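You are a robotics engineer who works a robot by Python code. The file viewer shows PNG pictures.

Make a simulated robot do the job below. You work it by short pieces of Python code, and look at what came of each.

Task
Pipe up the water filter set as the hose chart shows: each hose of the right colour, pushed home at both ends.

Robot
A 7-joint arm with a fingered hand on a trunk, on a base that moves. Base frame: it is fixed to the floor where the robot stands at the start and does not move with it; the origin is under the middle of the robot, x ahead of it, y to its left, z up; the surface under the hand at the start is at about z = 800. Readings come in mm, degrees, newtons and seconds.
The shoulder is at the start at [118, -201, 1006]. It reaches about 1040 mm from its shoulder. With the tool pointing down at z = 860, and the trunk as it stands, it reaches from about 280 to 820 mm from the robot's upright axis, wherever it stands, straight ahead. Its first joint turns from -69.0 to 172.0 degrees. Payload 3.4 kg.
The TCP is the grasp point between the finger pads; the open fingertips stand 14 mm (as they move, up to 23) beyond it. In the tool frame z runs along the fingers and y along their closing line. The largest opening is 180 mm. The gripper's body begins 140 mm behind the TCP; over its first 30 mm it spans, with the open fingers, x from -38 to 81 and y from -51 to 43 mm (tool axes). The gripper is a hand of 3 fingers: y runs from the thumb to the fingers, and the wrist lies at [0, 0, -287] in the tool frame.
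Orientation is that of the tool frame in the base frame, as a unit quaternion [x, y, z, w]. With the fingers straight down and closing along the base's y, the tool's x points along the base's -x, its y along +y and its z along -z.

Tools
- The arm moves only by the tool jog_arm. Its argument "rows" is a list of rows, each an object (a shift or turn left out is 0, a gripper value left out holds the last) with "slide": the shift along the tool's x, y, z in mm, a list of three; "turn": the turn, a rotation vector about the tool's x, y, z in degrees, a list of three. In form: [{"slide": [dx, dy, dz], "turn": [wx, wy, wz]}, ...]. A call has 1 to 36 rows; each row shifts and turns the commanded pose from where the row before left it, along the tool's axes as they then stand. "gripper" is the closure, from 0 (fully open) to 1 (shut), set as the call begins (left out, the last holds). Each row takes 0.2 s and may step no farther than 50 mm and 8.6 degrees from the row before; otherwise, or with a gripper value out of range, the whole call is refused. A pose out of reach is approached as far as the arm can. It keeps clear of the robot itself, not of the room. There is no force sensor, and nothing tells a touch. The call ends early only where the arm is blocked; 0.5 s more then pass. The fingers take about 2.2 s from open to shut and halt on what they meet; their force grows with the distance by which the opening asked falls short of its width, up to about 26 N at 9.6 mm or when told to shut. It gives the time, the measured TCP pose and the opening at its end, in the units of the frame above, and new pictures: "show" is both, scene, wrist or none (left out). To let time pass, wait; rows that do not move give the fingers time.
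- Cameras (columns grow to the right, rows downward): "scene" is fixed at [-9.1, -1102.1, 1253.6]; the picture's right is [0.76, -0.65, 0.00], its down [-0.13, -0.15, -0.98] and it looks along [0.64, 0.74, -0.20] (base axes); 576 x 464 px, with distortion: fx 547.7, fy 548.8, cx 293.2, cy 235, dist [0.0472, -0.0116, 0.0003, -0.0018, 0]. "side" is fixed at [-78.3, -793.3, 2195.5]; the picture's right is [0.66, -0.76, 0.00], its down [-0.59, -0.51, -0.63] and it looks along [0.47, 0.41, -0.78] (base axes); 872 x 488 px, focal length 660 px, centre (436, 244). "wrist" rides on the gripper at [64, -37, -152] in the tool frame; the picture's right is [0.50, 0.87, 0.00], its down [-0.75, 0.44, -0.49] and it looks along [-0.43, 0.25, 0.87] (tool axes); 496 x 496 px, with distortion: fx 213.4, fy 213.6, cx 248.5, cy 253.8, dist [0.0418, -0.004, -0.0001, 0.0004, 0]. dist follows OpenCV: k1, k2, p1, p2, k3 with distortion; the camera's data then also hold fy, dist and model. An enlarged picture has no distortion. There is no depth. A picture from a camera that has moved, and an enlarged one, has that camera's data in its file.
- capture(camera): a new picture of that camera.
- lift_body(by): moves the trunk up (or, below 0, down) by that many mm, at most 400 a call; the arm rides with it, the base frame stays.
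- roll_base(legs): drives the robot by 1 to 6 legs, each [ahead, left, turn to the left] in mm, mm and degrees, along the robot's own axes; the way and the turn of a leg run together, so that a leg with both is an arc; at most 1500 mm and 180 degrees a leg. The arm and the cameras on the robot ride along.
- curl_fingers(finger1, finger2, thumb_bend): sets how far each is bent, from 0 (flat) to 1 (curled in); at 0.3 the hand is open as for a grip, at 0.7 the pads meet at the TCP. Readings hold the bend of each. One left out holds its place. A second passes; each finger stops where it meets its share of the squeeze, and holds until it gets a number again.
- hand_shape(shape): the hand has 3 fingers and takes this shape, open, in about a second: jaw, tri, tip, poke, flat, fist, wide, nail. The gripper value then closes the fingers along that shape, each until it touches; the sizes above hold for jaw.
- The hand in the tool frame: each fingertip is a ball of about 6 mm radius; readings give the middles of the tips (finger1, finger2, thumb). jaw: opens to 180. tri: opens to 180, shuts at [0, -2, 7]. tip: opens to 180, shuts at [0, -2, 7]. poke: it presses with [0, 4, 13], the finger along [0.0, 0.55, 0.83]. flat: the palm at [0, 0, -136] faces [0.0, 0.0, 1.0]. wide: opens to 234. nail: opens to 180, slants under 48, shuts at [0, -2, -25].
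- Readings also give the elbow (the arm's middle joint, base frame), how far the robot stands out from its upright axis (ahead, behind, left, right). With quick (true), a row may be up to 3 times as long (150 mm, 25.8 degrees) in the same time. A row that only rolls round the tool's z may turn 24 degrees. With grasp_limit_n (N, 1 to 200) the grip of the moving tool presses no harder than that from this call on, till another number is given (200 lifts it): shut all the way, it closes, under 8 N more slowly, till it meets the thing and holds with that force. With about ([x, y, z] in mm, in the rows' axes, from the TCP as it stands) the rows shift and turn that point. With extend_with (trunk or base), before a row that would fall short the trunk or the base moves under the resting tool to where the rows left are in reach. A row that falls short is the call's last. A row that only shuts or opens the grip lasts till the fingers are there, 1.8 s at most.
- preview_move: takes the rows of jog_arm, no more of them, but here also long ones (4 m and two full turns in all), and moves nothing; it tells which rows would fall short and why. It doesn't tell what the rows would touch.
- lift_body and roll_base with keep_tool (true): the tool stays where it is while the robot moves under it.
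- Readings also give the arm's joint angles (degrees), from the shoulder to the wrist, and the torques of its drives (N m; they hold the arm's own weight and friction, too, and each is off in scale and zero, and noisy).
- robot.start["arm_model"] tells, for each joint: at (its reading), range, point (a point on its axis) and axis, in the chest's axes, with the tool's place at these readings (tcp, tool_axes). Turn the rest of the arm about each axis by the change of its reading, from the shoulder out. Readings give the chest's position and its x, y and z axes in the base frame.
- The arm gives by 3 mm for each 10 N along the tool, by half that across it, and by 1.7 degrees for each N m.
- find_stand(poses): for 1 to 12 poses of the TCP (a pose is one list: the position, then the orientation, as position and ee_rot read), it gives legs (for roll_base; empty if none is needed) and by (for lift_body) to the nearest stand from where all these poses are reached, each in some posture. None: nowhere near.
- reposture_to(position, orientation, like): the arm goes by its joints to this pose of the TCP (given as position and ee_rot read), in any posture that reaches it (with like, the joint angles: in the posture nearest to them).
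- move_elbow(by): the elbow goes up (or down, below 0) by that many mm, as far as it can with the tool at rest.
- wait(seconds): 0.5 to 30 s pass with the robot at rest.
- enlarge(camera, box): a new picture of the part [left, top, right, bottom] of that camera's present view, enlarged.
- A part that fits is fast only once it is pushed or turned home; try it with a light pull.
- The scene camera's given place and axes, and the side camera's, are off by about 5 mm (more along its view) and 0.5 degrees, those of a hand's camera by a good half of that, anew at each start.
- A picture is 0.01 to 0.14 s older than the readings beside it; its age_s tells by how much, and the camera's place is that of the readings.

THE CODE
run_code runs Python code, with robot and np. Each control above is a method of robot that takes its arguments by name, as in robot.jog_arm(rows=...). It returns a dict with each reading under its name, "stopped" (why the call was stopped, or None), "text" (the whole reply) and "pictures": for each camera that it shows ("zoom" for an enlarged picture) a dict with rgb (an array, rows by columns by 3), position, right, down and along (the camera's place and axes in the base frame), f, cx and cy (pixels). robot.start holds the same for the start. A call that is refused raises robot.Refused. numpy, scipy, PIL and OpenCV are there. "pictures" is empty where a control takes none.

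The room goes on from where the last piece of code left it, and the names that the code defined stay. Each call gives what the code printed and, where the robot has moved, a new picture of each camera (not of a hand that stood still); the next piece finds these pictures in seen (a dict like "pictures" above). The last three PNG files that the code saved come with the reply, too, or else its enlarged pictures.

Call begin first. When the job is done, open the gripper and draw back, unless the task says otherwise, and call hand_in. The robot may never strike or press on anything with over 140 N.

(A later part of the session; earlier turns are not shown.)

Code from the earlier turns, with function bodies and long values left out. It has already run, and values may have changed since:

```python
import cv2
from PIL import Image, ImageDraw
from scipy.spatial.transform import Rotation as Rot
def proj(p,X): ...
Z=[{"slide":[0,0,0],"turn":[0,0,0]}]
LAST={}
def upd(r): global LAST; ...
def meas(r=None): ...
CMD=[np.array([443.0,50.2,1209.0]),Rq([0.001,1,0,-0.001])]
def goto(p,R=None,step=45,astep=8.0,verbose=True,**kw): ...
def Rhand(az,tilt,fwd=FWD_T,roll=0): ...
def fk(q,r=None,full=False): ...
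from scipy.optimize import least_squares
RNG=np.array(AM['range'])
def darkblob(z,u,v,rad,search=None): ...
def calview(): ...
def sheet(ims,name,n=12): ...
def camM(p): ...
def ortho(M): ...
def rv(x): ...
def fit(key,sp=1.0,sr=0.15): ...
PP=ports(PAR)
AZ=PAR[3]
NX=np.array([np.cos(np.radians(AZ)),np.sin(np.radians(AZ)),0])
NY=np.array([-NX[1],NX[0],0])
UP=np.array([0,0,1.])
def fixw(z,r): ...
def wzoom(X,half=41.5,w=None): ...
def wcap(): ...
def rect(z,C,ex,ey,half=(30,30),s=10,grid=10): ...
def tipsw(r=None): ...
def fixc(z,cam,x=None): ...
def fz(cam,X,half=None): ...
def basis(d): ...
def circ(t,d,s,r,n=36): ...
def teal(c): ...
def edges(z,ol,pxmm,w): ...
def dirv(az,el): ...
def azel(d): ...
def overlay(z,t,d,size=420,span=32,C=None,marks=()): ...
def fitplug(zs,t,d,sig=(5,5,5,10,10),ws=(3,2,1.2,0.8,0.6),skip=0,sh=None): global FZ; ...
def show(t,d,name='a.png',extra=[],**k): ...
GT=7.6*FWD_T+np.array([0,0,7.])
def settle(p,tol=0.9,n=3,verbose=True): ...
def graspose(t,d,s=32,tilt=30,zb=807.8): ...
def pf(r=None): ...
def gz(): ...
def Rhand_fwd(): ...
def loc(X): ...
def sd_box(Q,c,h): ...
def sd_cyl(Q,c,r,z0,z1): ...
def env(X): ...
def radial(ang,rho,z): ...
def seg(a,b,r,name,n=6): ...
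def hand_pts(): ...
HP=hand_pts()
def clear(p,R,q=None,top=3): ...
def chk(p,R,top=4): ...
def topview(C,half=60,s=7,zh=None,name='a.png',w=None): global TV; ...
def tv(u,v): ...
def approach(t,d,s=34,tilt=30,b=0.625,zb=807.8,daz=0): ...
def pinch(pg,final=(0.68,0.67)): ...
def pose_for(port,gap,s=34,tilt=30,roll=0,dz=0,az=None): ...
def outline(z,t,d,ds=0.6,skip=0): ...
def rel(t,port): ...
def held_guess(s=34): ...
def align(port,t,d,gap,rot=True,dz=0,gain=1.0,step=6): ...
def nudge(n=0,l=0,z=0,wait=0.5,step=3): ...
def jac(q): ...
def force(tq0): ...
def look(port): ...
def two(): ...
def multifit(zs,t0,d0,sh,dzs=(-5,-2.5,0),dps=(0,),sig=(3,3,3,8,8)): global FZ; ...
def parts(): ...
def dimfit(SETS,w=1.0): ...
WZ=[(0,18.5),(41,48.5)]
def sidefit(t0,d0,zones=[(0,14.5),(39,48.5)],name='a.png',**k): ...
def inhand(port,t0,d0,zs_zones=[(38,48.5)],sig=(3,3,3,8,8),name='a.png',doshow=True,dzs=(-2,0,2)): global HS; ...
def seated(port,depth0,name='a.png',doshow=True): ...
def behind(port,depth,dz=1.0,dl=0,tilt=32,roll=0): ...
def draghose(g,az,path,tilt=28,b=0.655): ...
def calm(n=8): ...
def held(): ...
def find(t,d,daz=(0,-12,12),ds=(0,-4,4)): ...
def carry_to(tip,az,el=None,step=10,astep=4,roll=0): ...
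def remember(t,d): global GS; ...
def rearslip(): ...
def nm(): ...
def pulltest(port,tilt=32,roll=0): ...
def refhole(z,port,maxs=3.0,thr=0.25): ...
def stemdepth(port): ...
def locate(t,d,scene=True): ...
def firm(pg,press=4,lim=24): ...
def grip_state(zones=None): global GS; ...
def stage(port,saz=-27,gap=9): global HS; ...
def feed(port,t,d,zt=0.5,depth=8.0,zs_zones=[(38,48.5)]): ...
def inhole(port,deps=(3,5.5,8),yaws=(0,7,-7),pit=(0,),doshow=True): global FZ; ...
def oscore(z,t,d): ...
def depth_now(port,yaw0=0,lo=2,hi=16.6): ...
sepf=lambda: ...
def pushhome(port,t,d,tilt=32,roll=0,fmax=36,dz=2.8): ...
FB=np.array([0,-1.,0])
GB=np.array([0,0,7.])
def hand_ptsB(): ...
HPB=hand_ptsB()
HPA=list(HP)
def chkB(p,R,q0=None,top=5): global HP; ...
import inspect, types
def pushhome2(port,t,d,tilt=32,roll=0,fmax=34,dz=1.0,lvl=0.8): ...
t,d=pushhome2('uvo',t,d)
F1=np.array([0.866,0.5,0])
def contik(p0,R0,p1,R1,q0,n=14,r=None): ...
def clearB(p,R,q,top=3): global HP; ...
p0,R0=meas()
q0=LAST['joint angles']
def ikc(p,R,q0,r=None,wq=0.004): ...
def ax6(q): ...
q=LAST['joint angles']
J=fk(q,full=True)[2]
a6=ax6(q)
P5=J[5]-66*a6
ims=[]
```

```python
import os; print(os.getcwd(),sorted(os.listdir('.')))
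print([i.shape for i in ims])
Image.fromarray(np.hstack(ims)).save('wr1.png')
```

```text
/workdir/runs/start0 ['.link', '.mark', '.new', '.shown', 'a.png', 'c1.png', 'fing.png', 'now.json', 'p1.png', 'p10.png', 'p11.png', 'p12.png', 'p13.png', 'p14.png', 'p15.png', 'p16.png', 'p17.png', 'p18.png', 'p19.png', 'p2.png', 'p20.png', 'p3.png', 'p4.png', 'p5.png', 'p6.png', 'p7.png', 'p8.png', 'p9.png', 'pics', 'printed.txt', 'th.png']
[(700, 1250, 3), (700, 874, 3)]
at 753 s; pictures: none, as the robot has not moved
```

View /workdir/runs/start0/wr1.png

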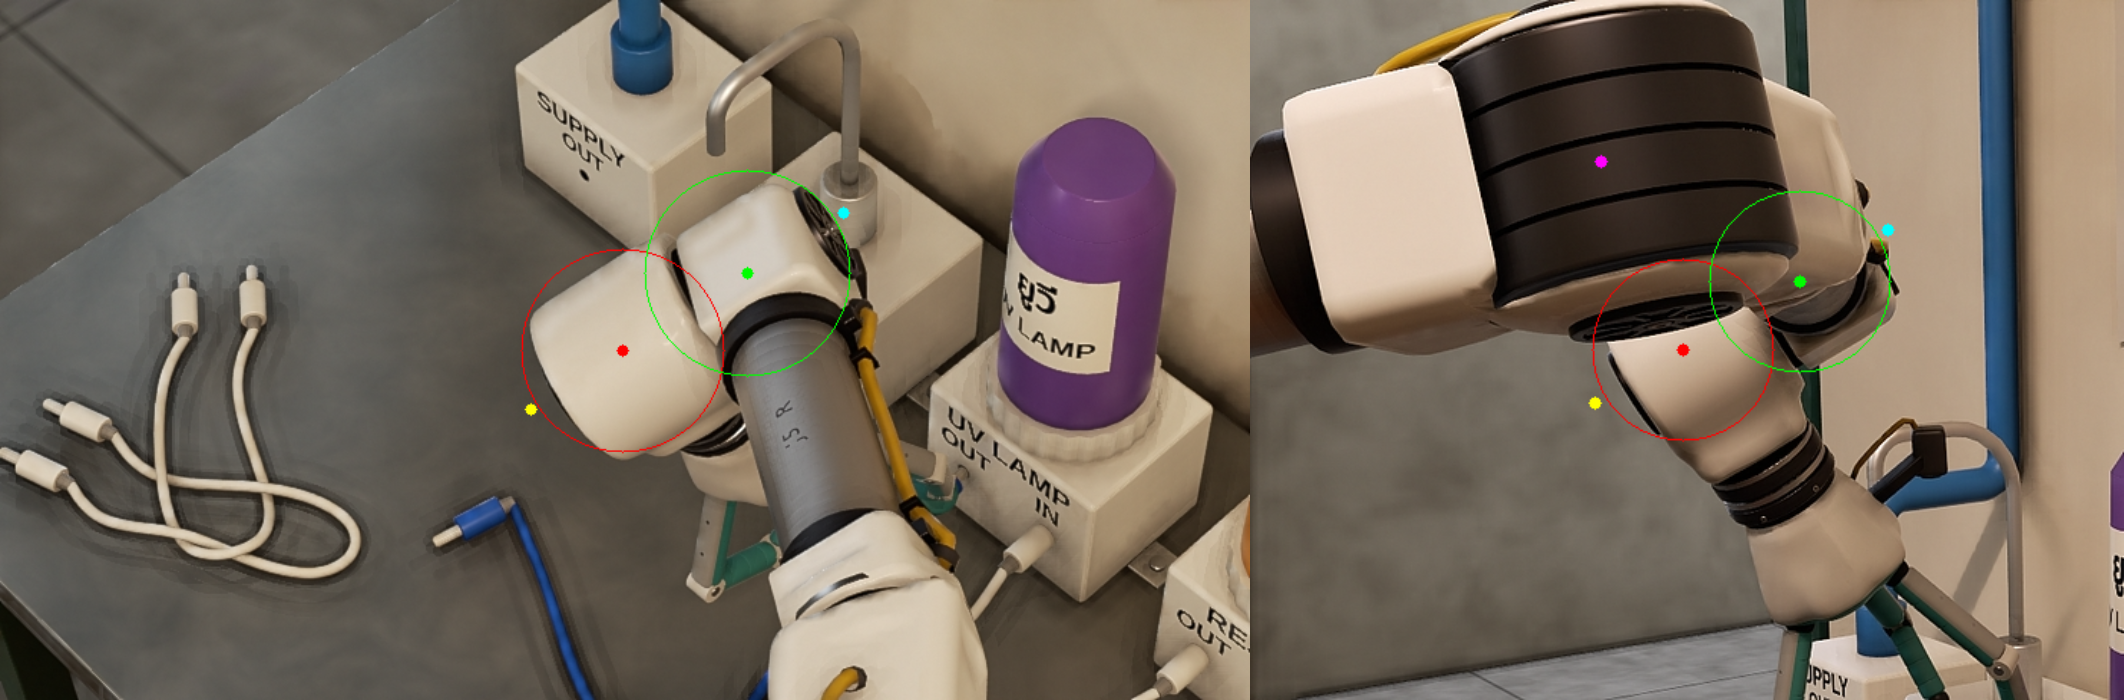

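```python
def clear(p,R,q=None,top=3):
    X=[p+R@h[0] for h in HP if h[2]!='wrist2'];rr=[h[1] for h in HP if h[2]!='wrist2'];nm=[h[2] for h in HP if h[2]!='wrist2']
    if q is not None:
        J=fk(q,full=True)[2]; P5=J[5]-66*ax6(q)
        for a,r_,n in seg(J[3],P5,52,'forearm',8)+seg(J[1],J[3],65,'upperarm',8)+[(J[3],85,'elbow'),(P5,54,'P5'),(J[5],54,'wrist2')]: X.append(a);rr.append(r_);nm.append(n)
    D=env(np.array(X)); out={}
    for k,d in D.items():
        for dd,n in zip(d-np.array(rr),nm): out[(n,k)]=min(out.get((n,k),1e9),dd)
    return [(k,round(float(v))) for k,v in sorted(out.items(),key=lambda a:a[1])[:top]]
for port in ['sup','tap','uvo']:
  for q00 in ([105,30,-140,110,-5,-75,-45],[95,35,-130,110,-15,-75,-50]):
    R=Rhand(AZ,76,fwd=FB); p=PP[port]-NX*38-R@GB
    q,w=ikc(p,R,q00,wq=0.03); print(port,q.round(0),'err %.1f'%w,'elbow',fk(q,full=True)[2][3].round(0),'ax6',ax6(q),clearB(p,R,q,6))
RB=Rhand(AZ,76,fwd=FB)
for pm in ([620,-200,1000],[600,-220,1050],[600,-250,1000]):
    q,w=ikc(np.array(pm,float),RB,[100,35,-135,120,-10,-70,-48],wq=0.03); print(pm,q.round(0),round(w,1),fk(q,full=True)[2][3].round(0),clearB(np.array(pm,float),RB,q))
    RA=Rhand(AZ,32); qa,w=ikc(np.array(pm,float),RA,LAST['joint angles'],wq=0.03); print(' A',qa.round(0),round(w,1))
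    for a in np.linspace(0,1,6):
        qq=qa+(q-qa)*a; pp,RR=fk(qq); print('   ',pp.round(0),clear(pp,RR,qq,2))
```

```text
sup [  90.   -1. -131.   90.    9.  -89.  -49.] err 0.0 elbow [ 432. -171. 1095.] ax6 [0.23 0.65 0.73] [(('P5', 'table'), 8), (('forearm', 'table'), 10), (('cap', 'table'), 11), (('finger', 'table'), 14), (('cap', 'box0'), 22), (('palm', 'table'), 30)]
sup [  83.    2. -122.   89.    2.  -89.  -57.] err 0.0 elbow [ 424. -191. 1053.] ax6 [0.24 0.53 0.81] [(('P5', 'table'), 3), (('forearm', 'table'), 5), (('cap', 'table'), 11), (('finger', 'table'), 14), (('cap', 'box0'), 22), (('palm', 'table'), 30)]
tap [  95.   21. -138.  108.   -3.  -87.  -44.] err 0.0 elbow [ 419. -320. 1124.] ax6 [0.22 0.7  0.68] [(('cap', 'table'), 11), (('P5', 'table'), 12), (('forearm', 'table'), 14), (('finger', 'table'), 14), (('cap', 'box1'), 22), (('palm', 'table'), 30)]
tap [  88.   25. -129.  107.   -9.  -87.  -53.] err 0.0 elbow [ 404. -345. 1081.] ax6 [0.23 0.59 0.78] [(('P5', 'table'), 5), (('forearm', 'table'), 7), (('cap', 'table'), 11), (('finger', 'table'), 14), (('cap', 'box1'), 22), (('palm', 'table'), 30)]
uvo [ 100.   39. -146.  113.  -17.  -78.  -42.] err 0.0 elbow [ 362. -433. 1145.] ax6 [0.21 0.73 0.65] [(('cap', 'table'), 11), (('P5', 'table'), 14), (('finger', 'table'), 14), (('forearm', 'table'), 16), (('cap', 'box2'), 22), (('cap', 'ring2'), 29)]
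uvo [  91.   44. -135.  113.  -20.  -76.  -50.] err 0.0 elbow [ 340. -456. 1107.] ax6 [0.23 0.63 0.74] [(('P5', 'table'), 8), (('forearm', 'table'), 10), (('cap', 'table'), 11), (('finger', 'table'), 14), (('cap', 'box2'), 22), (('cap', 'ring2'), 29)]
[620, -200, 1000] [ 111.   57. -138.  141.  -11.  -84.  -63.] 0.0 [ 276. -516. 1190.] [(('cap', 'can2'), 114), (('cap', 'spout'), 138), (('finger', 'can2'), 138)]
 A [ 126.   53. -109.  110. -100.   72.    2.] 0.0
    [ 620. -200. 1000.] [(('finger', 'spout'), 114), (('finger', 'can2'), 121)]
    [552. -35. 979.] [(('finger', 'spout'), 125), (('camera', 'spout'), 147)]
    [ 516.   61. 1038.] [(('finger', 'spout'), 153), (('camera', 'spout'), 170)]
    [ 554.   56. 1097.] [(('finger', 'spout'), 132), (('camera', 'spout'), 182)]
    [ 619.  -43. 1081.] [(('finger', 'spout'), 84), (('third', 'spout'), 145)]
    [ 620. -200. 1000.] [(('finger', 'can2'), 136), (('P5', 'table'), 159)]
[600, -220, 1050] [  21.   -3.  -15.  144.  -19.  -85. -172.] 5.2 [ 178. -176.  791.] [(('elbow', 'table'), 76), (('forearm', 'table'), 92), (('upperarm', 'table'), 96)]
 A [ 130.   57. -107.  111.  -95.   77.   -2.] 0.0
    [ 600. -220. 1050.] [(('finger', 'can2'), 139), (('finger', 'spout'), 145)]
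    [ 483.  105. 1070.] [(('finger', 'spout'), 186), (('palm', 'spout'), 230)]
    [ 337.  230. 1262.] [(('elbow', 'table'), 223), (('upperarm', 'table'), 243)]
    [ 389.  117. 1445.] [(('elbow', 'table'), 93), (('upperarm', 'table'), 113)]
    [ 567.  -88. 1366.] [(('elbow', 'table'), -14), (('upperarm', 'table'), 6)]
    [ 604. -219. 1049.] [(('elbow', 'table'), 76), (('forearm', 'table'), 92)]
[600, -250, 1000] [ 110.   70. -138.  143.  -17.  -76.  -68.] 0.0 [ 204. -558. 1167.] [(('cap', 'can2'), 134), (('cap', 'ring2'), 156), (('P5', 'table'), 158)]
 A [ 127.   62. -110.  113. -100.   73.   -3.] 0.0
    [ 600. -250. 1000.] [(('finger', 'can2'), 134), (('finger', 'can3'), 153)]
    [547. -92. 981.] [(('finger', 'spout'), 149), (('third', 'table'), 178)]
    [ 518.   -0. 1037.] [(('finger', 'spout'), 149), (('camera', 'spout'), 198)]
    [ 550.   -6. 1095.] [(('finger', 'spout'), 126), (('finger', 'tap'), 213)]
    [ 605. -103. 1083.] [(('finger', 'spout'), 131), (('finger', 'can2'), 158)]
    [ 600. -250. 1000.] [(('finger', 'can2'), 157), (('P5', 'table'), 158)]
at 753 s; pictures: none, as the robot has not moved
```

```python
src=inspect.getsource(pushhome2)
src=src.replace("def pushhome2(port,t,d,tilt=32,roll=0,fmax=34,dz=1.0,lvl=0.8):","def pushhome3(port,t,d,tilt=32,roll=0,fmax=34,dz=1.3,lvl=0.8):")
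src=src.replace("LV=[(9,(0.70,0.696)),(16,(0.712,0.702))]","LV=[(3,(0.704,0.697)),(5,(0.714,0.704)),(14,(0.722,0.71))]").replace("if lev<2 and","if lev<3 and")
src=src.replace("if sepf()<11 or sepf()>22:","if sepf()<10 or sepf()>20:")
src=src.replace("back=rel(CMD[0]-meas()[0]+PP[port],port)[0]; nudge(n=-back,step=5)","back=rel(CMD[0]-meas()[0]+PP[port],port)[0]\n    if sepf()<20 and F[0]>10: nudge(n=-0.7*back,step=5)")
exec(src); SRC3=src
t,d=pushhome3('uvo',t,d)
```

```text
tip n,l,z [ 5.99 -0.27  0.09] yaw,pitch [2.9 1.3] [96, 44] 131 pads [-41.44  -1.06   0.19]
start off [-0.28  0.84  0.85] cmd off [ 1.37 -1.37  1.11]
on ferrule bend [0.68, 0.74, 0.69] f1(f,s,z) [4.4 8.2 8.3] th [ 4.5 -8.2  7.9] sep 16.4 tips [-44.16  -2.18  -1.34] ferrule [-42.44  -2.77  -0.99]
pad [-40.58  -0.58   2.03] tips [-42.56  -0.92   0.28] F [3.2 0.3 0.5] sep 16.3 depth 7.6 yaw 0.9
pad [-37.83  -1.28   1.43] tips [-39.42   1.61  -0.02] F [ 4.9  0.5 -0.2] sep 15.8 depth 8.9 yaw 0.1
pad [-37.75  -0.89   1.45] tips [-40.3   -0.36  -0.73] F [ 3.6  0.  -2.7] sep 15.1 depth 6.8 yaw 1.1
pad [-37.27  -0.65   0.43] tips [-39.14   1.66  -2.08] F [10.   2.1 -3.2] sep 15.2 depth 8.3 yaw -0.9
pad [-33.96   2.23   1.21] tips [-38.36   0.05  -1.46] F [ 9.6 -3.7 -1.7] sep 14.1 depth 8.7 yaw -0.1
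pad [-34.8   -0.24   1.57] tips [-37.74   0.27  -1.87] F [18.8  0.8 -4. ] sep 14.7 depth 9.0 yaw -0.5
pad [-31.41   3.01   1.98] tips [-37.85   0.15  -0.88] F [18.7 -3.9 -4.5] sep 13.9 depth 9.9 yaw -0.7
pad [-32.39   4.06   1.46] tips [-38.66   0.62  -1.29] F [22.9 -4.4 -4.5] sep 14.9 depth 8.3 yaw -0.6
pad [-31.61   4.25   1.01] tips [-38.31   0.55  -1.79] F [27.5 -5.8 -4.7] sep 14.3 depth 8.6 yaw 0.3
pad [-30.61   5.8    2.19] tips [-38.2    1.39  -0.19] F [30.1 -5.8 -4.5] sep 14.1 depth 9.3 yaw -0.6
pad [-30.89   4.     2.47] tips [-37.06   0.45  -1.08] F [37.3 -5.4 -5.9] sep 14.4 depth 9.4 yaw -0.5
tip n,l,z [10.82  0.16 -0.1 ] yaw,pitch [0.9 1.6] [79, 62] 137 pads [-22.39  -1.46   0.08]
at 784 s; pictures: scene, wrist, side, p21.png
```

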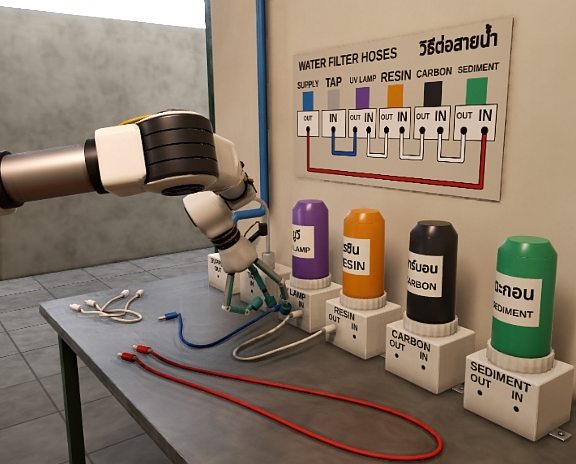

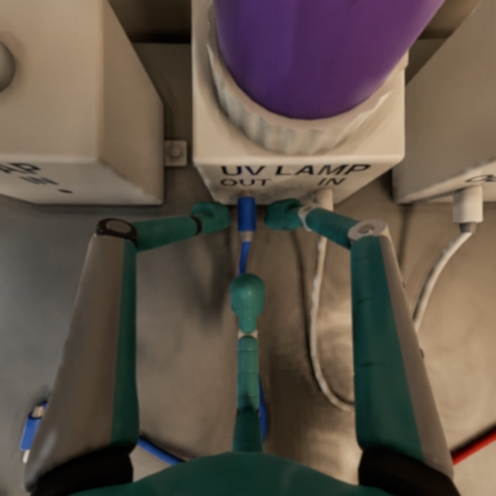

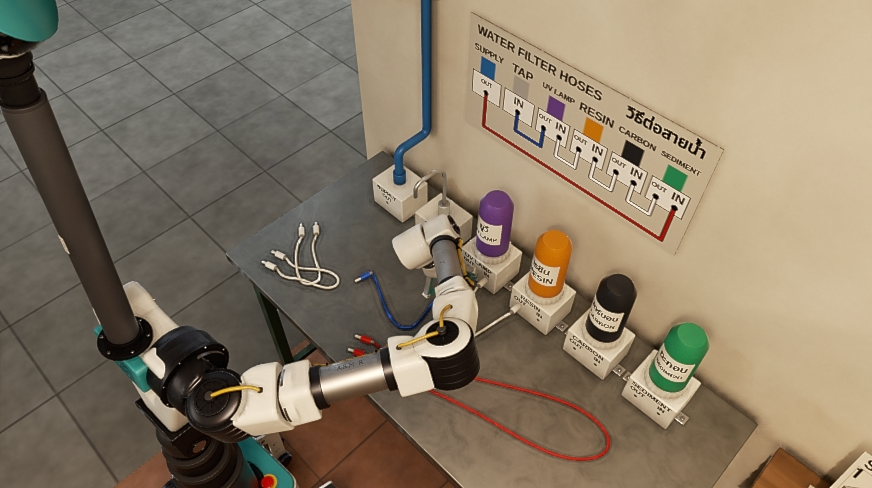

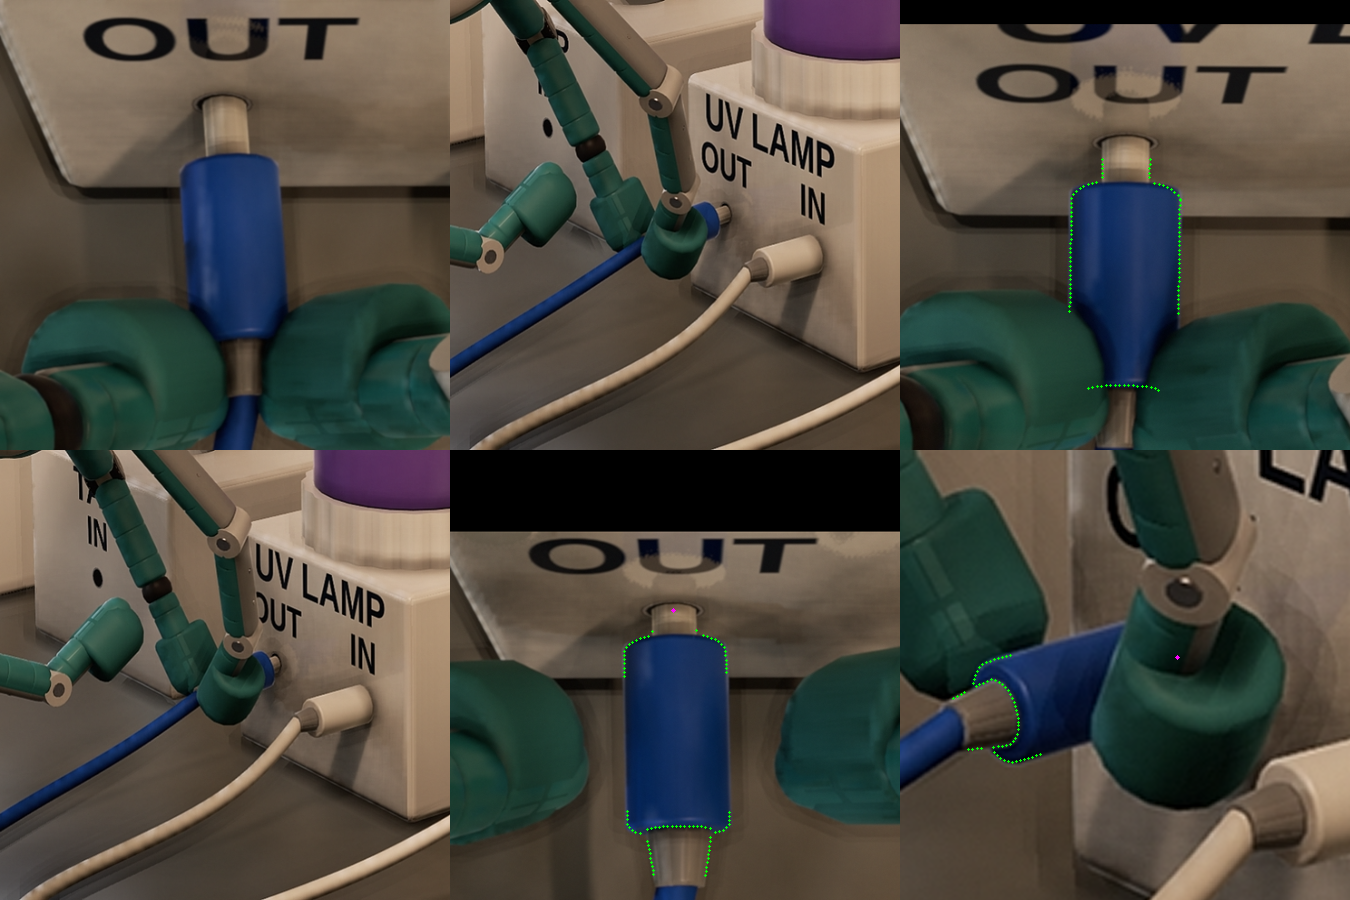

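```python
def ph_setup(port,t,d,tilt=32,roll=0,dz=1.1):
    global PH
    upd(robot.curl_fingers(finger1=0.63,thumb_bend=0.63))
    R=Rhand(AZ,tilt,roll=roll); upv=rv(NX*roll)@UP; lat=np.cross(upv,NX)
    def tgt(t,d): return t-d*48.5+upv*dz+lat*0.3-R@GT
    if np.linalg.norm(CMD[0]-tgt(t,d))>40: goto(tgt(t,d)+upv*25-NX*5,R,step=15,astep=4,verbose=False)
    else: nudge(n=-6,wait=0,step=4)
    goto(tgt(t,d),R,step=5,astep=3,verbose=False); upd(robot.wait(seconds=0.5))
    dep=rel(t,port)[0]; t,d=inhole(port,deps=(dep,),yaws=(azel(d)[0]-AZ,),pit=(azel(d)[1],),doshow=False); dep=rel(t,port)[0]
    if dep<3 or dep>16.5: show(t,d,name=nm()); raise RuntimeError('unexpected depth')
    for i in range(2):
        e_=tgt(t,d)-meas()[0]
        if np.linalg.norm(e_)<0.7: break
        goto(CMD[0]+0.7*e_,verbose=False); upd(robot.wait(seconds=0.5))
    print('start off',rel(meas()[0]-tgt(t,d)+PP[port],port),'cmd off',rel(CMD[0]-tgt(t,d)+PP[port],port))
    for b in [(0.665,0.665),(0.68,0.68),(0.692,0.688)]: upd(robot.curl_fingers(finger1=b[0],thumb_bend=b[1]))
    print('on ferrule',pf(),'sep %.1f'%sepf(),'tips',rel(tipsw()[[0,2]].mean(0),port),'ferrule',rel(t-d*48.5,port))
    e=(PP[port]+NX*(dep-48.5))-(t-d*48.5); e=(e-NX*(e@NX))*0.8; upd(robot.jog_arm(rows=Z,grasp_limit_n=200))
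    PH=dict(port=port,e=e,tq0=np.array(LAST['joint torques']),lev=0,dep=dep,ims=[cv2.resize(i,(450,450)) for i in look(port)],F=np.zeros(3),k=0,home=0,c0=CMD[0].copy()); return t,d
LV=[(3,(0.704,0.694)),(5,(0.714,0.70)),(14,(0.722,0.704))]
def ph_read():
    port=PH['port']; F=force(PH['tq0']); p,Rm=meas(); g=rel(p+Rm@GT,port); dn,yw,im=depth_now(port,lo=max(2,PH['dep']-2.5)); dn+=0.8; PH['ims'].append(im); PH['F']=F
    tp=rel(tipsw()[[0,2]].mean(0),port)
    print('cmd',rel(CMD[0]-PH['c0']+PP[port],port).round(1),'pad',g.round(1),'tips',tp.round(1),'F',F,'sep %.1f depth %.1f yaw %.1f'%(sepf(),dn,yw)); return F,g,dn,tp
def ph_push(fmax=26,n=14,gain=0.3):
    for _ in range(n):
        k=PH['k']; F=PH['F']; PH['k']+=1
        if sepf()<10 or sepf()>20: print('lost the ferrule'); return 'lost'
        db=lambda x: np.sign(x)*max(0,abs(x)-0.8)
        cor=PH['e']*0.5 if k in (0,1) else -NY*np.clip(gain*db(F[1]),-1.2,1.2)-UP*np.clip(gain*db(F[2]),-1.0,1.0)
        goto(CMD[0]+cor+NX*2.5,step=3,verbose=False); upd(robot.wait(seconds=0.5))
        F,g,dn,tp=ph_read()
        if dn>14.3 and tp[0]>-34.5: PH['home']+=1
        if dn<7.5 and F[0]>14: return 'jam'
        if PH['home']>=2 or (PH['home'] and F[0]>fmax): return 'home'
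        if F[0]>fmax: return 'force'
        if tp[0]>-26: return 'far'
        if PH['lev']<3 and F[0]>LV[PH['lev']][0] and not PH['home']: b=LV[PH['lev']][1]; upd(robot.curl_fingers(finger1=b[0],thumb_bend=b[1])); PH['lev']+=1
def ph_rock(seq):
    for l,z in seq:
        nudge(l=l,z=z); F,g,dn,tp=ph_read()
        if dn>14.3 and tp[0]>-34.5: return 'home'
        if sepf()<10 or sepf()>20: return 'lost'
def ph_end():
    port=PH['port']; ims=PH['ims']; ims.append(cv2.resize(look(port)[1],(450,450)))
    back=rel(CMD[0]-meas()[0]+PP[port],port)[0]; F=force(PH['tq0'])
    if sepf()<20 and F[0]>8: nudge(n=-0.85*back,step=5)
    upd(robot.curl_fingers(finger1=0.635,thumb_bend=0.635)); upd(robot.jog_arm(rows=Z,grasp_limit_n=12)); nudge(n=-14,z=3,step=6)
    dn,yw,im=depth_now(port); t,d=inhole(port,deps=(dn+0.8,),yaws=(yw,),pit=(0,3),doshow=False)
    sheet(ims[:2]+ims[-2:]+[overlay(z,t,d,size=450,span=32,marks=[PP[port]]) for z in FZ],nm(),3); return t,d
t,d=ph_setup('uvo',t,d)
st=ph_push(fmax=22); print(st)
if st=='force': st=ph_rock([(2,0),(0,2),(-2,0),(-2,0),(0,-2),(0,-1.5),(2,0),(0,1.5)]); print(st)
sheet(PH['ims'][:2]+PH['ims'][-1:]+[cv2.resize(look('uvo')[1],(450,450))],nm(),4)
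```

```text
tip n,l,z [10.51 -0.07  0.47] yaw,pitch [1.2 2.1] [80, 50] 109 pads [-36.11  -0.18  -0.32]
start off [ 0.41 -0.29  0.48] cmd off [ 2.08 -0.81  1.73]
on ferrule bend [0.69, 0.74, 0.69] f1(f,s,z) [3.1 7.4 6.6] th [ 4.2 -8.8  8.1] sep 16.2 tips [-40.38  -0.16  -2.11] ferrule [-37.94  -1.09  -1.32]
cmd [2.5 0.4 0.5] pad [-35.3  -1.2   1.1] tips [-38.6  -1.    0.4] F [2.8 0.2 0.3] sep 16.4 depth 12.1 yaw 0.9
cmd [5.  0.9 1.1] pad [-34.2   0.2   1.4] tips [-38.    0.6   0.4] F [4.6 0.3 0.6] sep 17.1 depth 12.0 yaw 0.7
cmd [7.5 0.9 1.1] pad [-33.6   1.1   0.7] tips [-36.1   2.1  -2.2] F [8.2 0.4 0.8] sep 14.9 depth 11.9 yaw -0.4
cmd [10.   0.9  1.1] pad [-31.4   0.3   1. ] tips [-36.3  -0.9  -1.7] F [10.  -0.   0.5] sep 10.9 depth 13.2 yaw -0.2
cmd [12.5  0.9  1.1] pad [-33.7  -0.4   0.1] tips [-37.2   0.   -2.7] F [17.4  1.3  0.9] sep 10.3 depth 10.8 yaw -0.5
cmd [15.   0.7  1. ] pad [-32.1  -1.6  -0.5] tips [-35.4   0.8  -2.3] F [22.4  3.8  0.9] sep 10.4 depth 14.4 yaw -2.6
force
cmd [15.   2.7  1. ] pad [-31.8  -1.5  -1.4] tips [-34.9   0.9  -3.9] F [22.6  5.   0.8] sep 10.6 depth 14.4 yaw -2.6
cmd [15.   2.7  3. ] pad [-31.9  -1.6  -1.2] tips [-34.9   0.8  -3.7] F [22.3  4.9  2.6] sep 10.6 depth 14.3 yaw -3.1
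cmd [15.   0.7  3. ] pad [-32.   -2.   -1.1] tips [-34.9   0.6  -3.2] F [22.6  3.   2.5] sep 10.3 depth 14.3 yaw -3.4
cmd [15.  -1.3  3. ] pad [-31.4  -1.9  -1.7] tips [-34.3   0.7  -3.8] F [21.9  1.3  4.3] sep 10.3 depth 15.0 yaw -2.5
home
at 807 s; pictures: scene, wrist, side, p22.png
```

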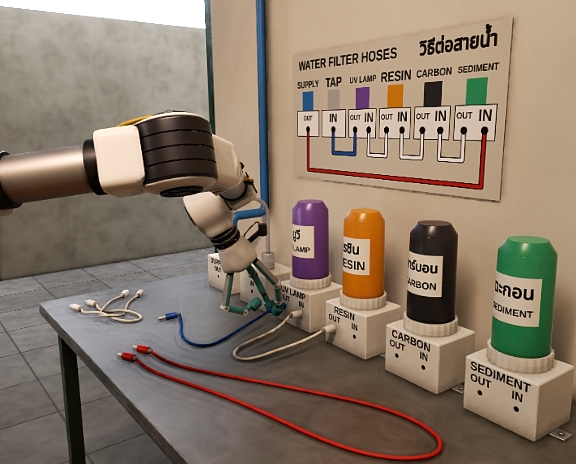

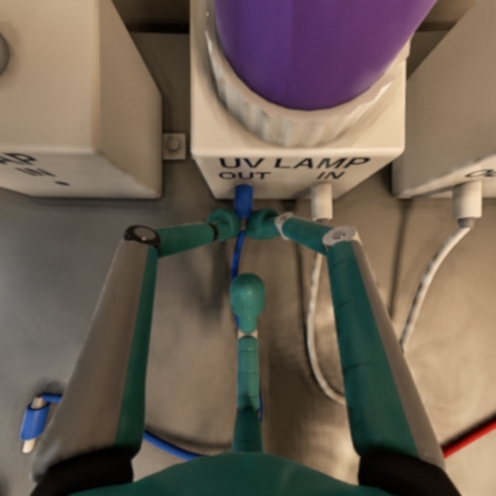

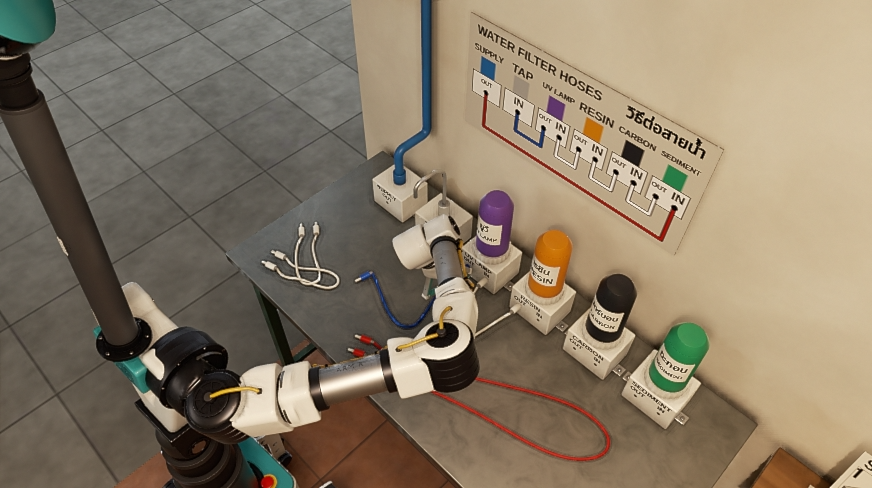

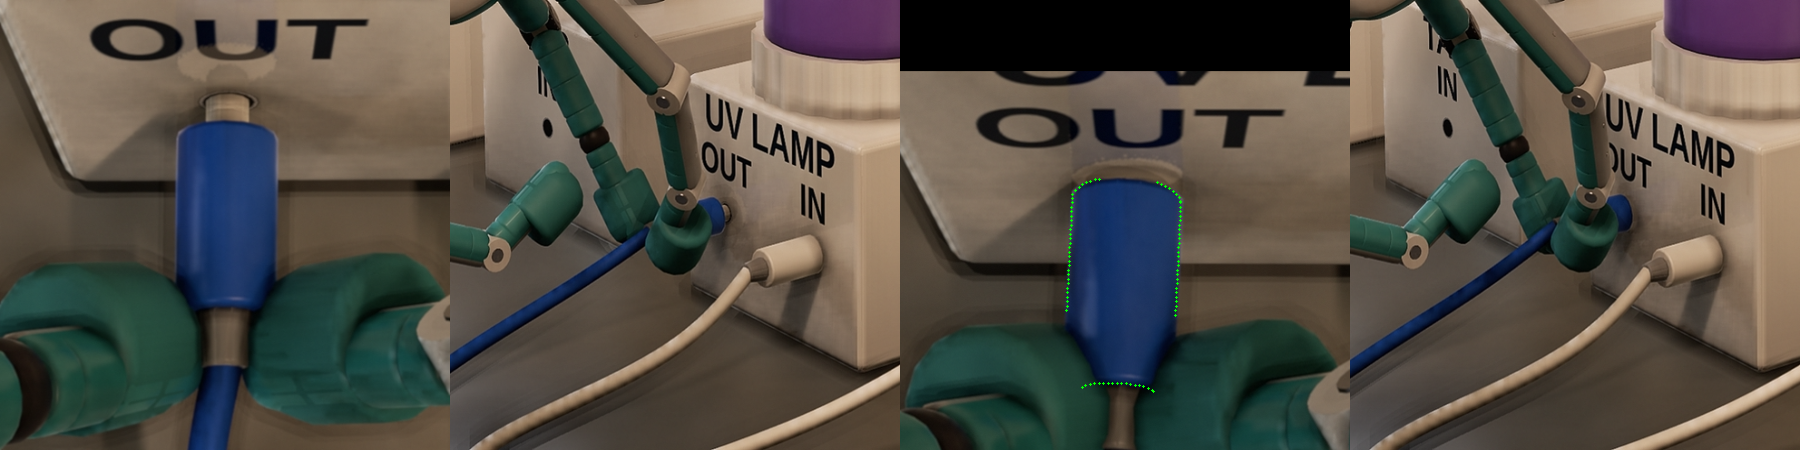

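```python
nudge(n=1.5,z=-1); ph_read()
t,d=ph_end()
ims=pulltest('uvo'); sheet(ims,nm(),2)
```

```text
cmd [16.5 -1.3  2. ] pad [-30.   -2.2  -1.5] tips [-32.8   0.8  -3.6] F [21.7  1.3  2.4] sep 11.2 depth 16.7 yaw -2.9
tip n,l,z [16.06 -0.15  0.75] yaw,pitch [0.6 0.1] [57, 3] 55 pads [-41.03  -2.12   6.87]
pull [-3.8  0.3  0.8] bend [0.66, 0.74, 0.68] f1(f,s,z) [ 7.1 12.9 10. ] th [  6.1 -11.8   8. ]
tip n,l,z [15.19 -0.83  0.15] yaw,pitch [0.5 1.2] [142, 77] 207 wrist shift [-0.11  0.06]
at 826 s; pictures: scene, wrist, side, p23.png, p24.png
```

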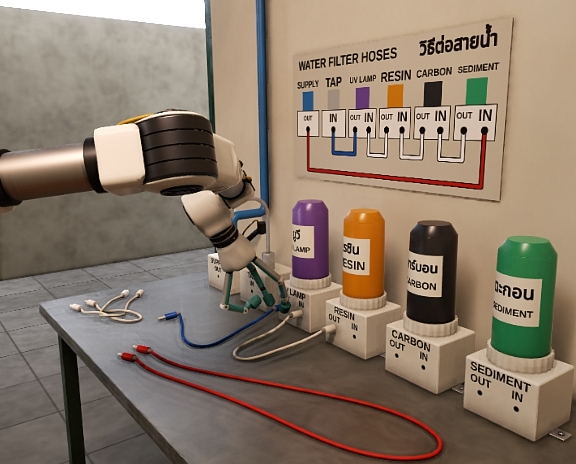

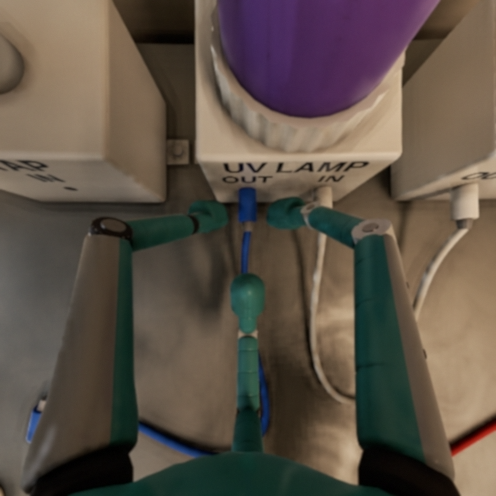

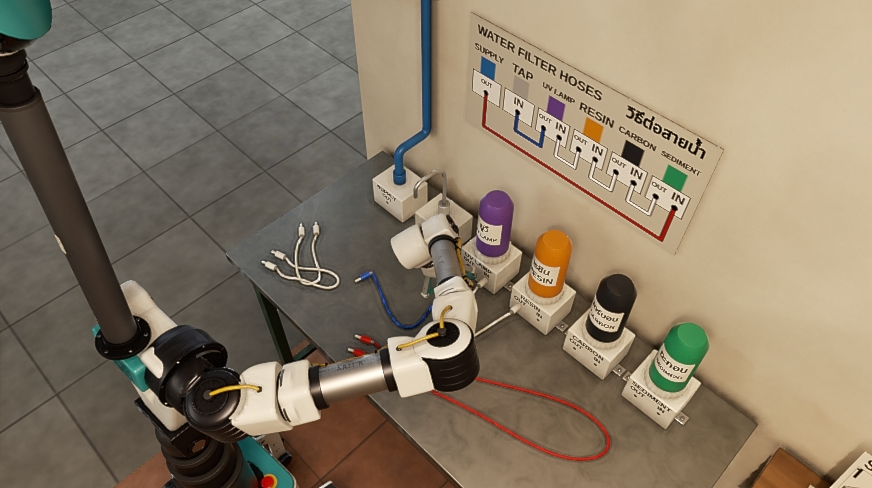

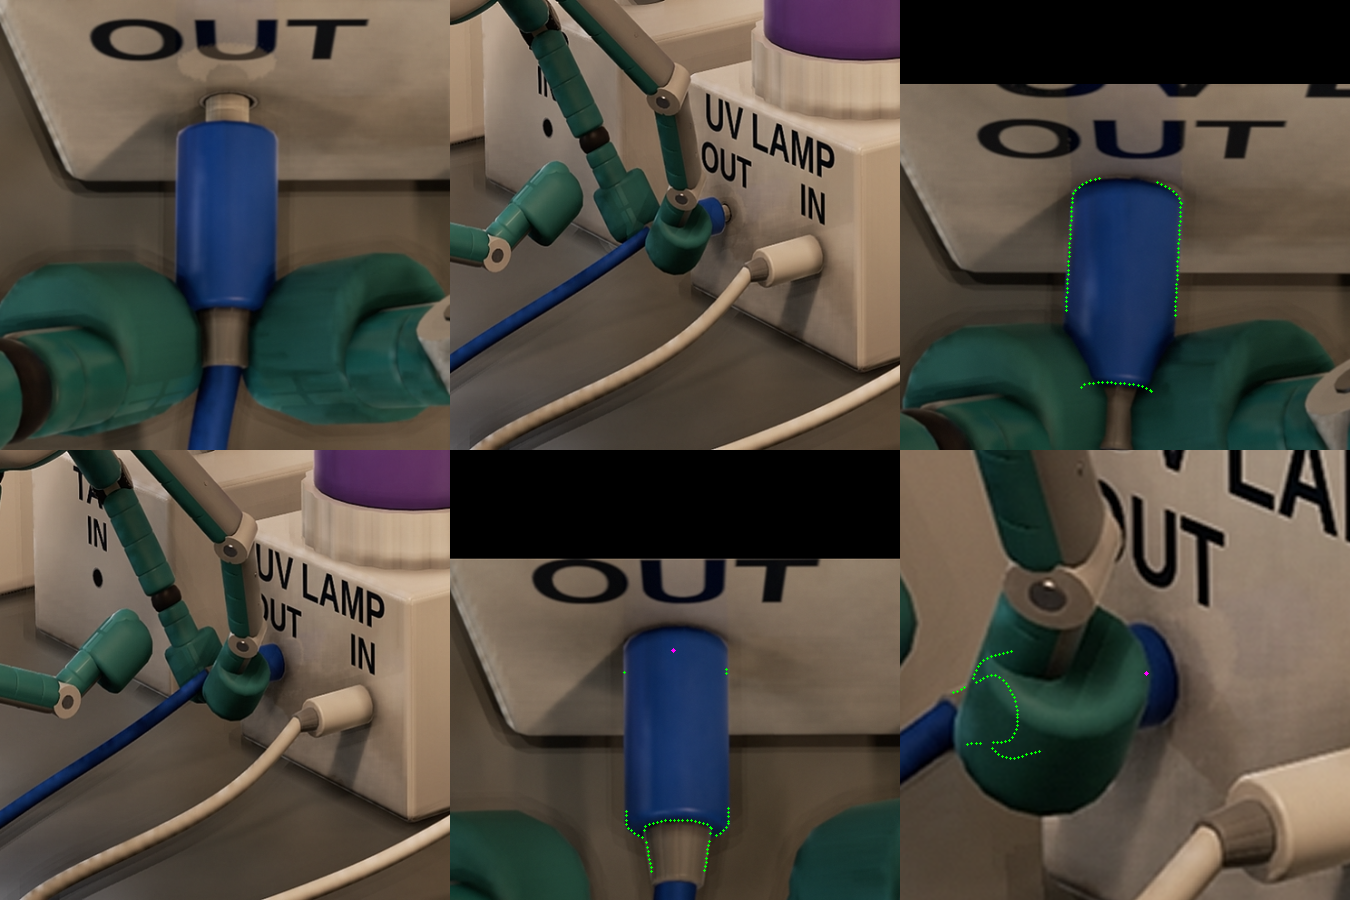

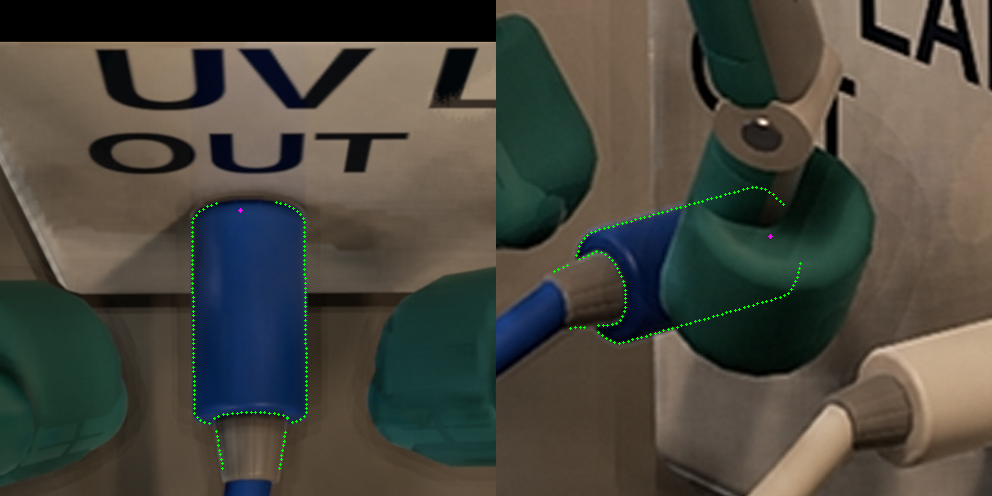

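```python
nudge(n=-15,z=25,wait=0,step=8)
goto([540,-30,930],Rhand(0,15),step=30); upd(robot.wait(seconds=0.6))
topview([540,-60],half=160,s=2.8,name=nm())
print(WZ)
```

```text
at [540. -30. 930.] err [-0.8  1.3  0.2] [ 0.01 -0.12 -0.06] q [116.0, 29.9, -106.1, 105.0, -89.3, 75.9, 14.5]
[(0, 18.5), (41, 48.5)]
at 831 s; pictures: scene, wrist, side, p25.png
```

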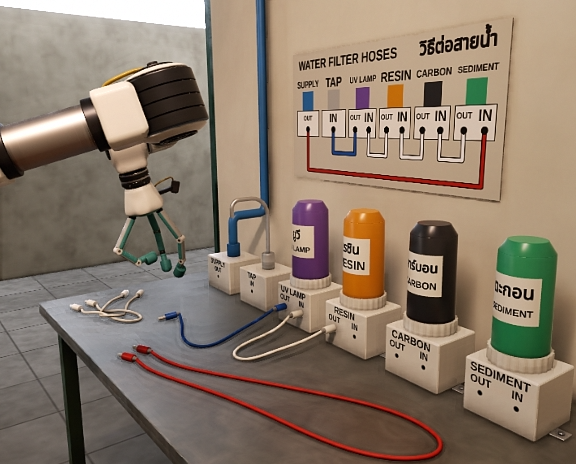

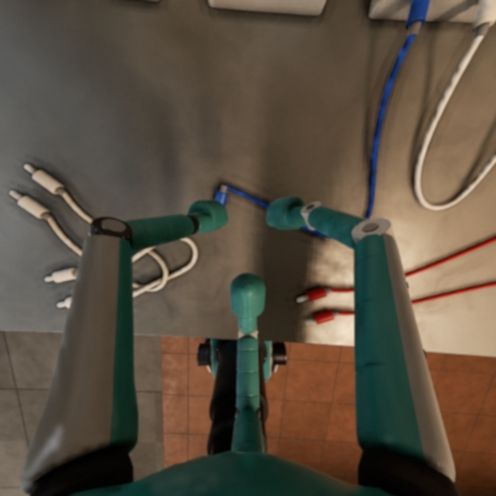

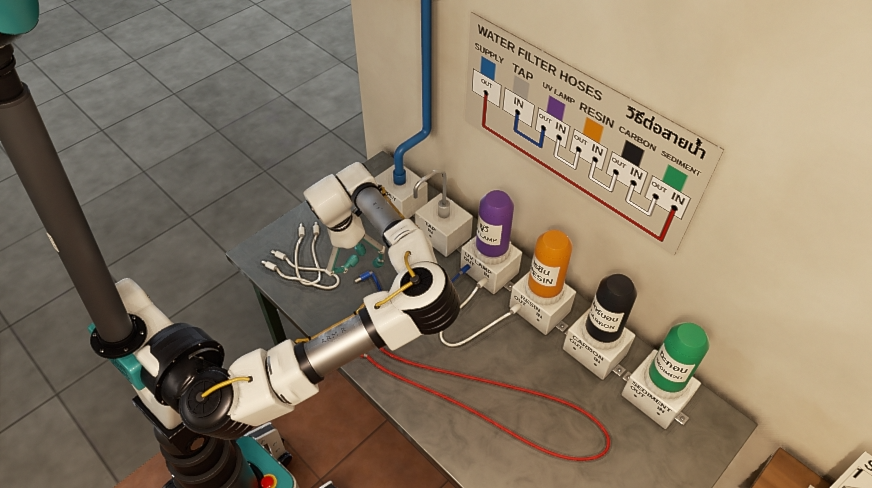

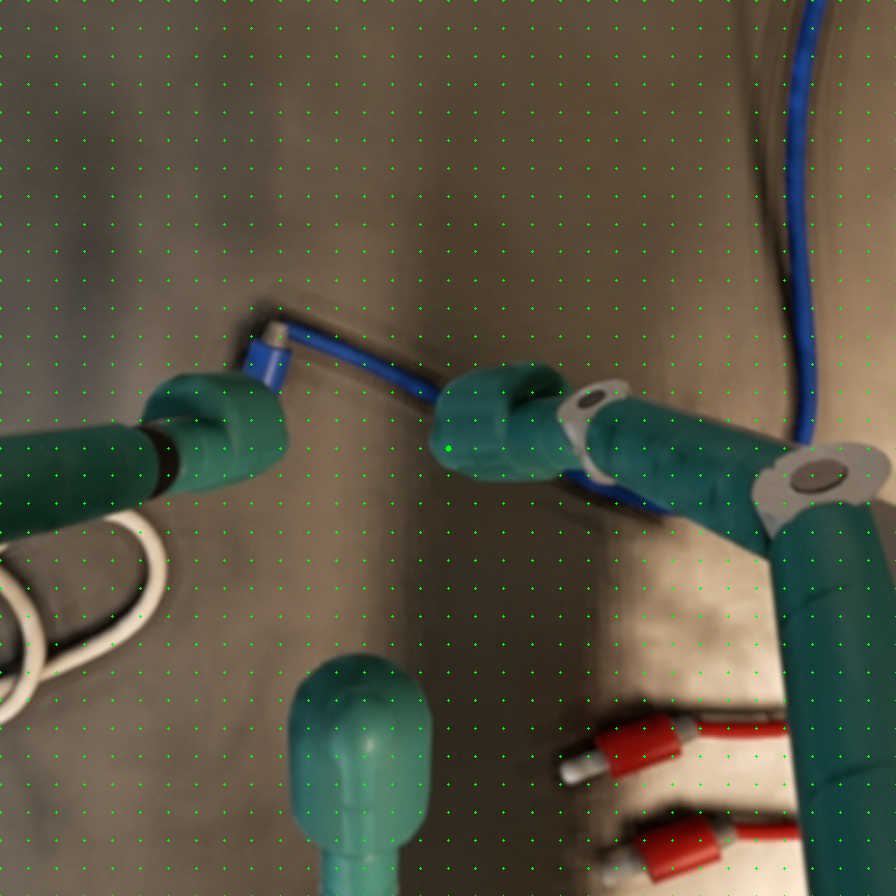

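```python
R=Rhand(165,4); chk(np.array([565,5,900.]),R); chk(np.array([565,5,815.]),R)
goto([565,5,900],Rhand(80,6),step=30,verbose=False); goto([565,5,880],R,step=30); upd(robot.wait(seconds=0.6))
t,d=find(np.array([537,13,807.]),dirv(165,0))
t,d,pg=approach(t,d,s=30,tilt=4,b=0.635,zb=808.5)
```

```text
q [ 102.   22.  -97.   79.  -80.   88. -168.] ikerr 0.0 [(('third', 'spout'), 57), (('P5', 'spout'), 69), (('forearm', 'spout'), 71), (('palm', 'spout'), 84)]
q [  96.   21. -102.   78.  -83.   80. -169.] ikerr 0.0 [(('P5', 'spout'), 14), (('forearm', 'spout'), 16), (('finger', 'table'), 29), (('third', 'table'), 49)]
at [565.   5. 880.] err [ 0.9  1.1 -0.4] [ 0.04 -0.09  0.18] q [101.1, 21.4, -98.5, 79.6, -80.3, 85.8, -167.9]
found [537.98  13.81 807.45] [161.8  -5.9] [171] 169
q [  96.   21. -101.   76.  -83.   81. -168.] ikerr 0.0 [(('P5', 'spout'), 6), (('forearm', 'spout'), 8), (('finger', 'table'), 29), (('third', 'table'), 49)]
plug [536.49  15.44 806.02] [162.   -6.3] [169, 140] 283 axis z at 32: 809.5
settled [-0.19 -0.16 -0.75] cmd off [ 0.39 -1.74  0.75]
plug [536.56  14.62 807.04] [161.7  -5.8] [166, 88] 222 axis z at 32: 810.3
left to go [ 0.21 -0.81 -3.25]
at 845 s; pictures: scene, wrist, side, a.png
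```

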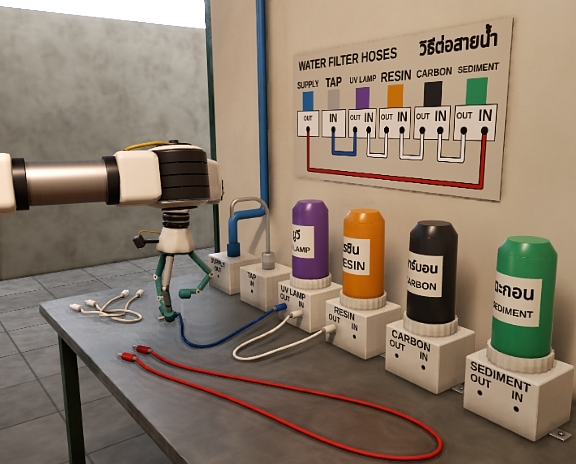

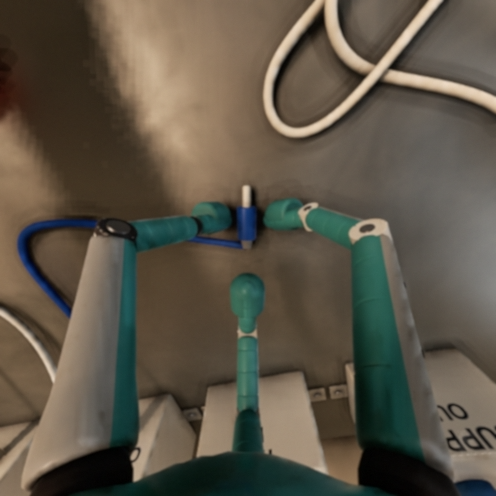

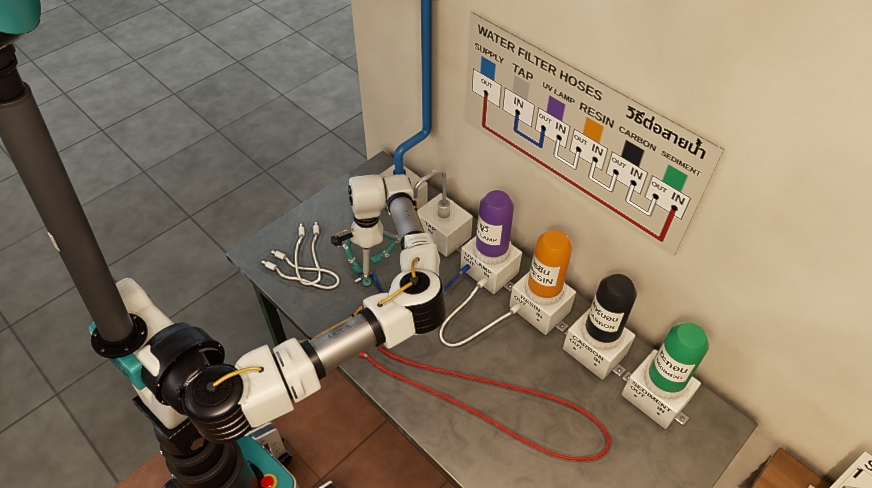

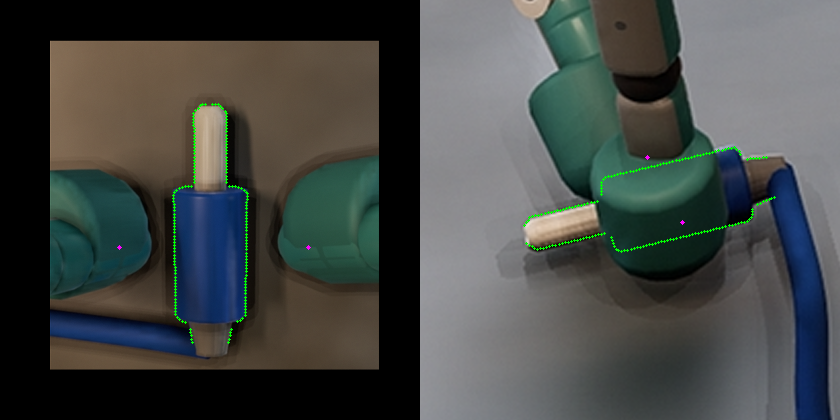

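```python
q=LAST['joint angles']; J=fk(q,full=True)[2]; P5=J[5]-66*ax6(q); print('P5',P5,rel(P5,'tap'),clear(*meas(),q))
z1=fz('side',P5+[40,0,0],half=60); Image.fromarray(z1['rgb']).save(nm())
goto(CMD[0]+(pg-meas()[0]),step=3,verbose=False,grasp_limit_n=12); upd(robot.wait(seconds=0.5)); print(meas()[0]-pg)
for b in [(0.652,0.652),(0.661,0.661),(0.672,0.672),(0.68,0.677)]: upd(robot.curl_fingers(finger1=b[0],thumb_bend=b[1])); print(pf())
goto(CMD[0]+[-12,0,8],step=4,verbose=False); upd(robot.wait(seconds=0.5)); print(pf())
Image.fromarray(gz()['rgb']).save(nm())
```

```text
P5 [ 640.91  -37.95 1104.95] [-118.54    3.04  265.62] [(('P5', 'spout'), 15), (('forearm', 'spout'), 17), (('finger', 'table'), 32)]
[0.09 0.31 1.35]
bend [0.65, 0.74, 0.65] f1(f,s,z) [ 9.  16.   7.2] th [  8.6 -15.    6.5]
bend [0.66, 0.74, 0.66] f1(f,s,z) [ 8.5 13.6  6.8] th [  7.2 -13.1   7.2]
bend [0.67, 0.74, 0.67] f1(f,s,z) [ 6.5 12.3  8.2] th [  6.9 -11.3   7.2]
bend [0.67, 0.74, 0.67] f1(f,s,z) [ 4.  11.9  8. ] th [  6.6 -12.1   7.9]
bend [0.67, 0.74, 0.67] f1(f,s,z) [ 4.  11.9  8. ] th [  6.6 -12.1   7.9]
at 851 s; pictures: scene, wrist, side, p26.png, p27.png
```

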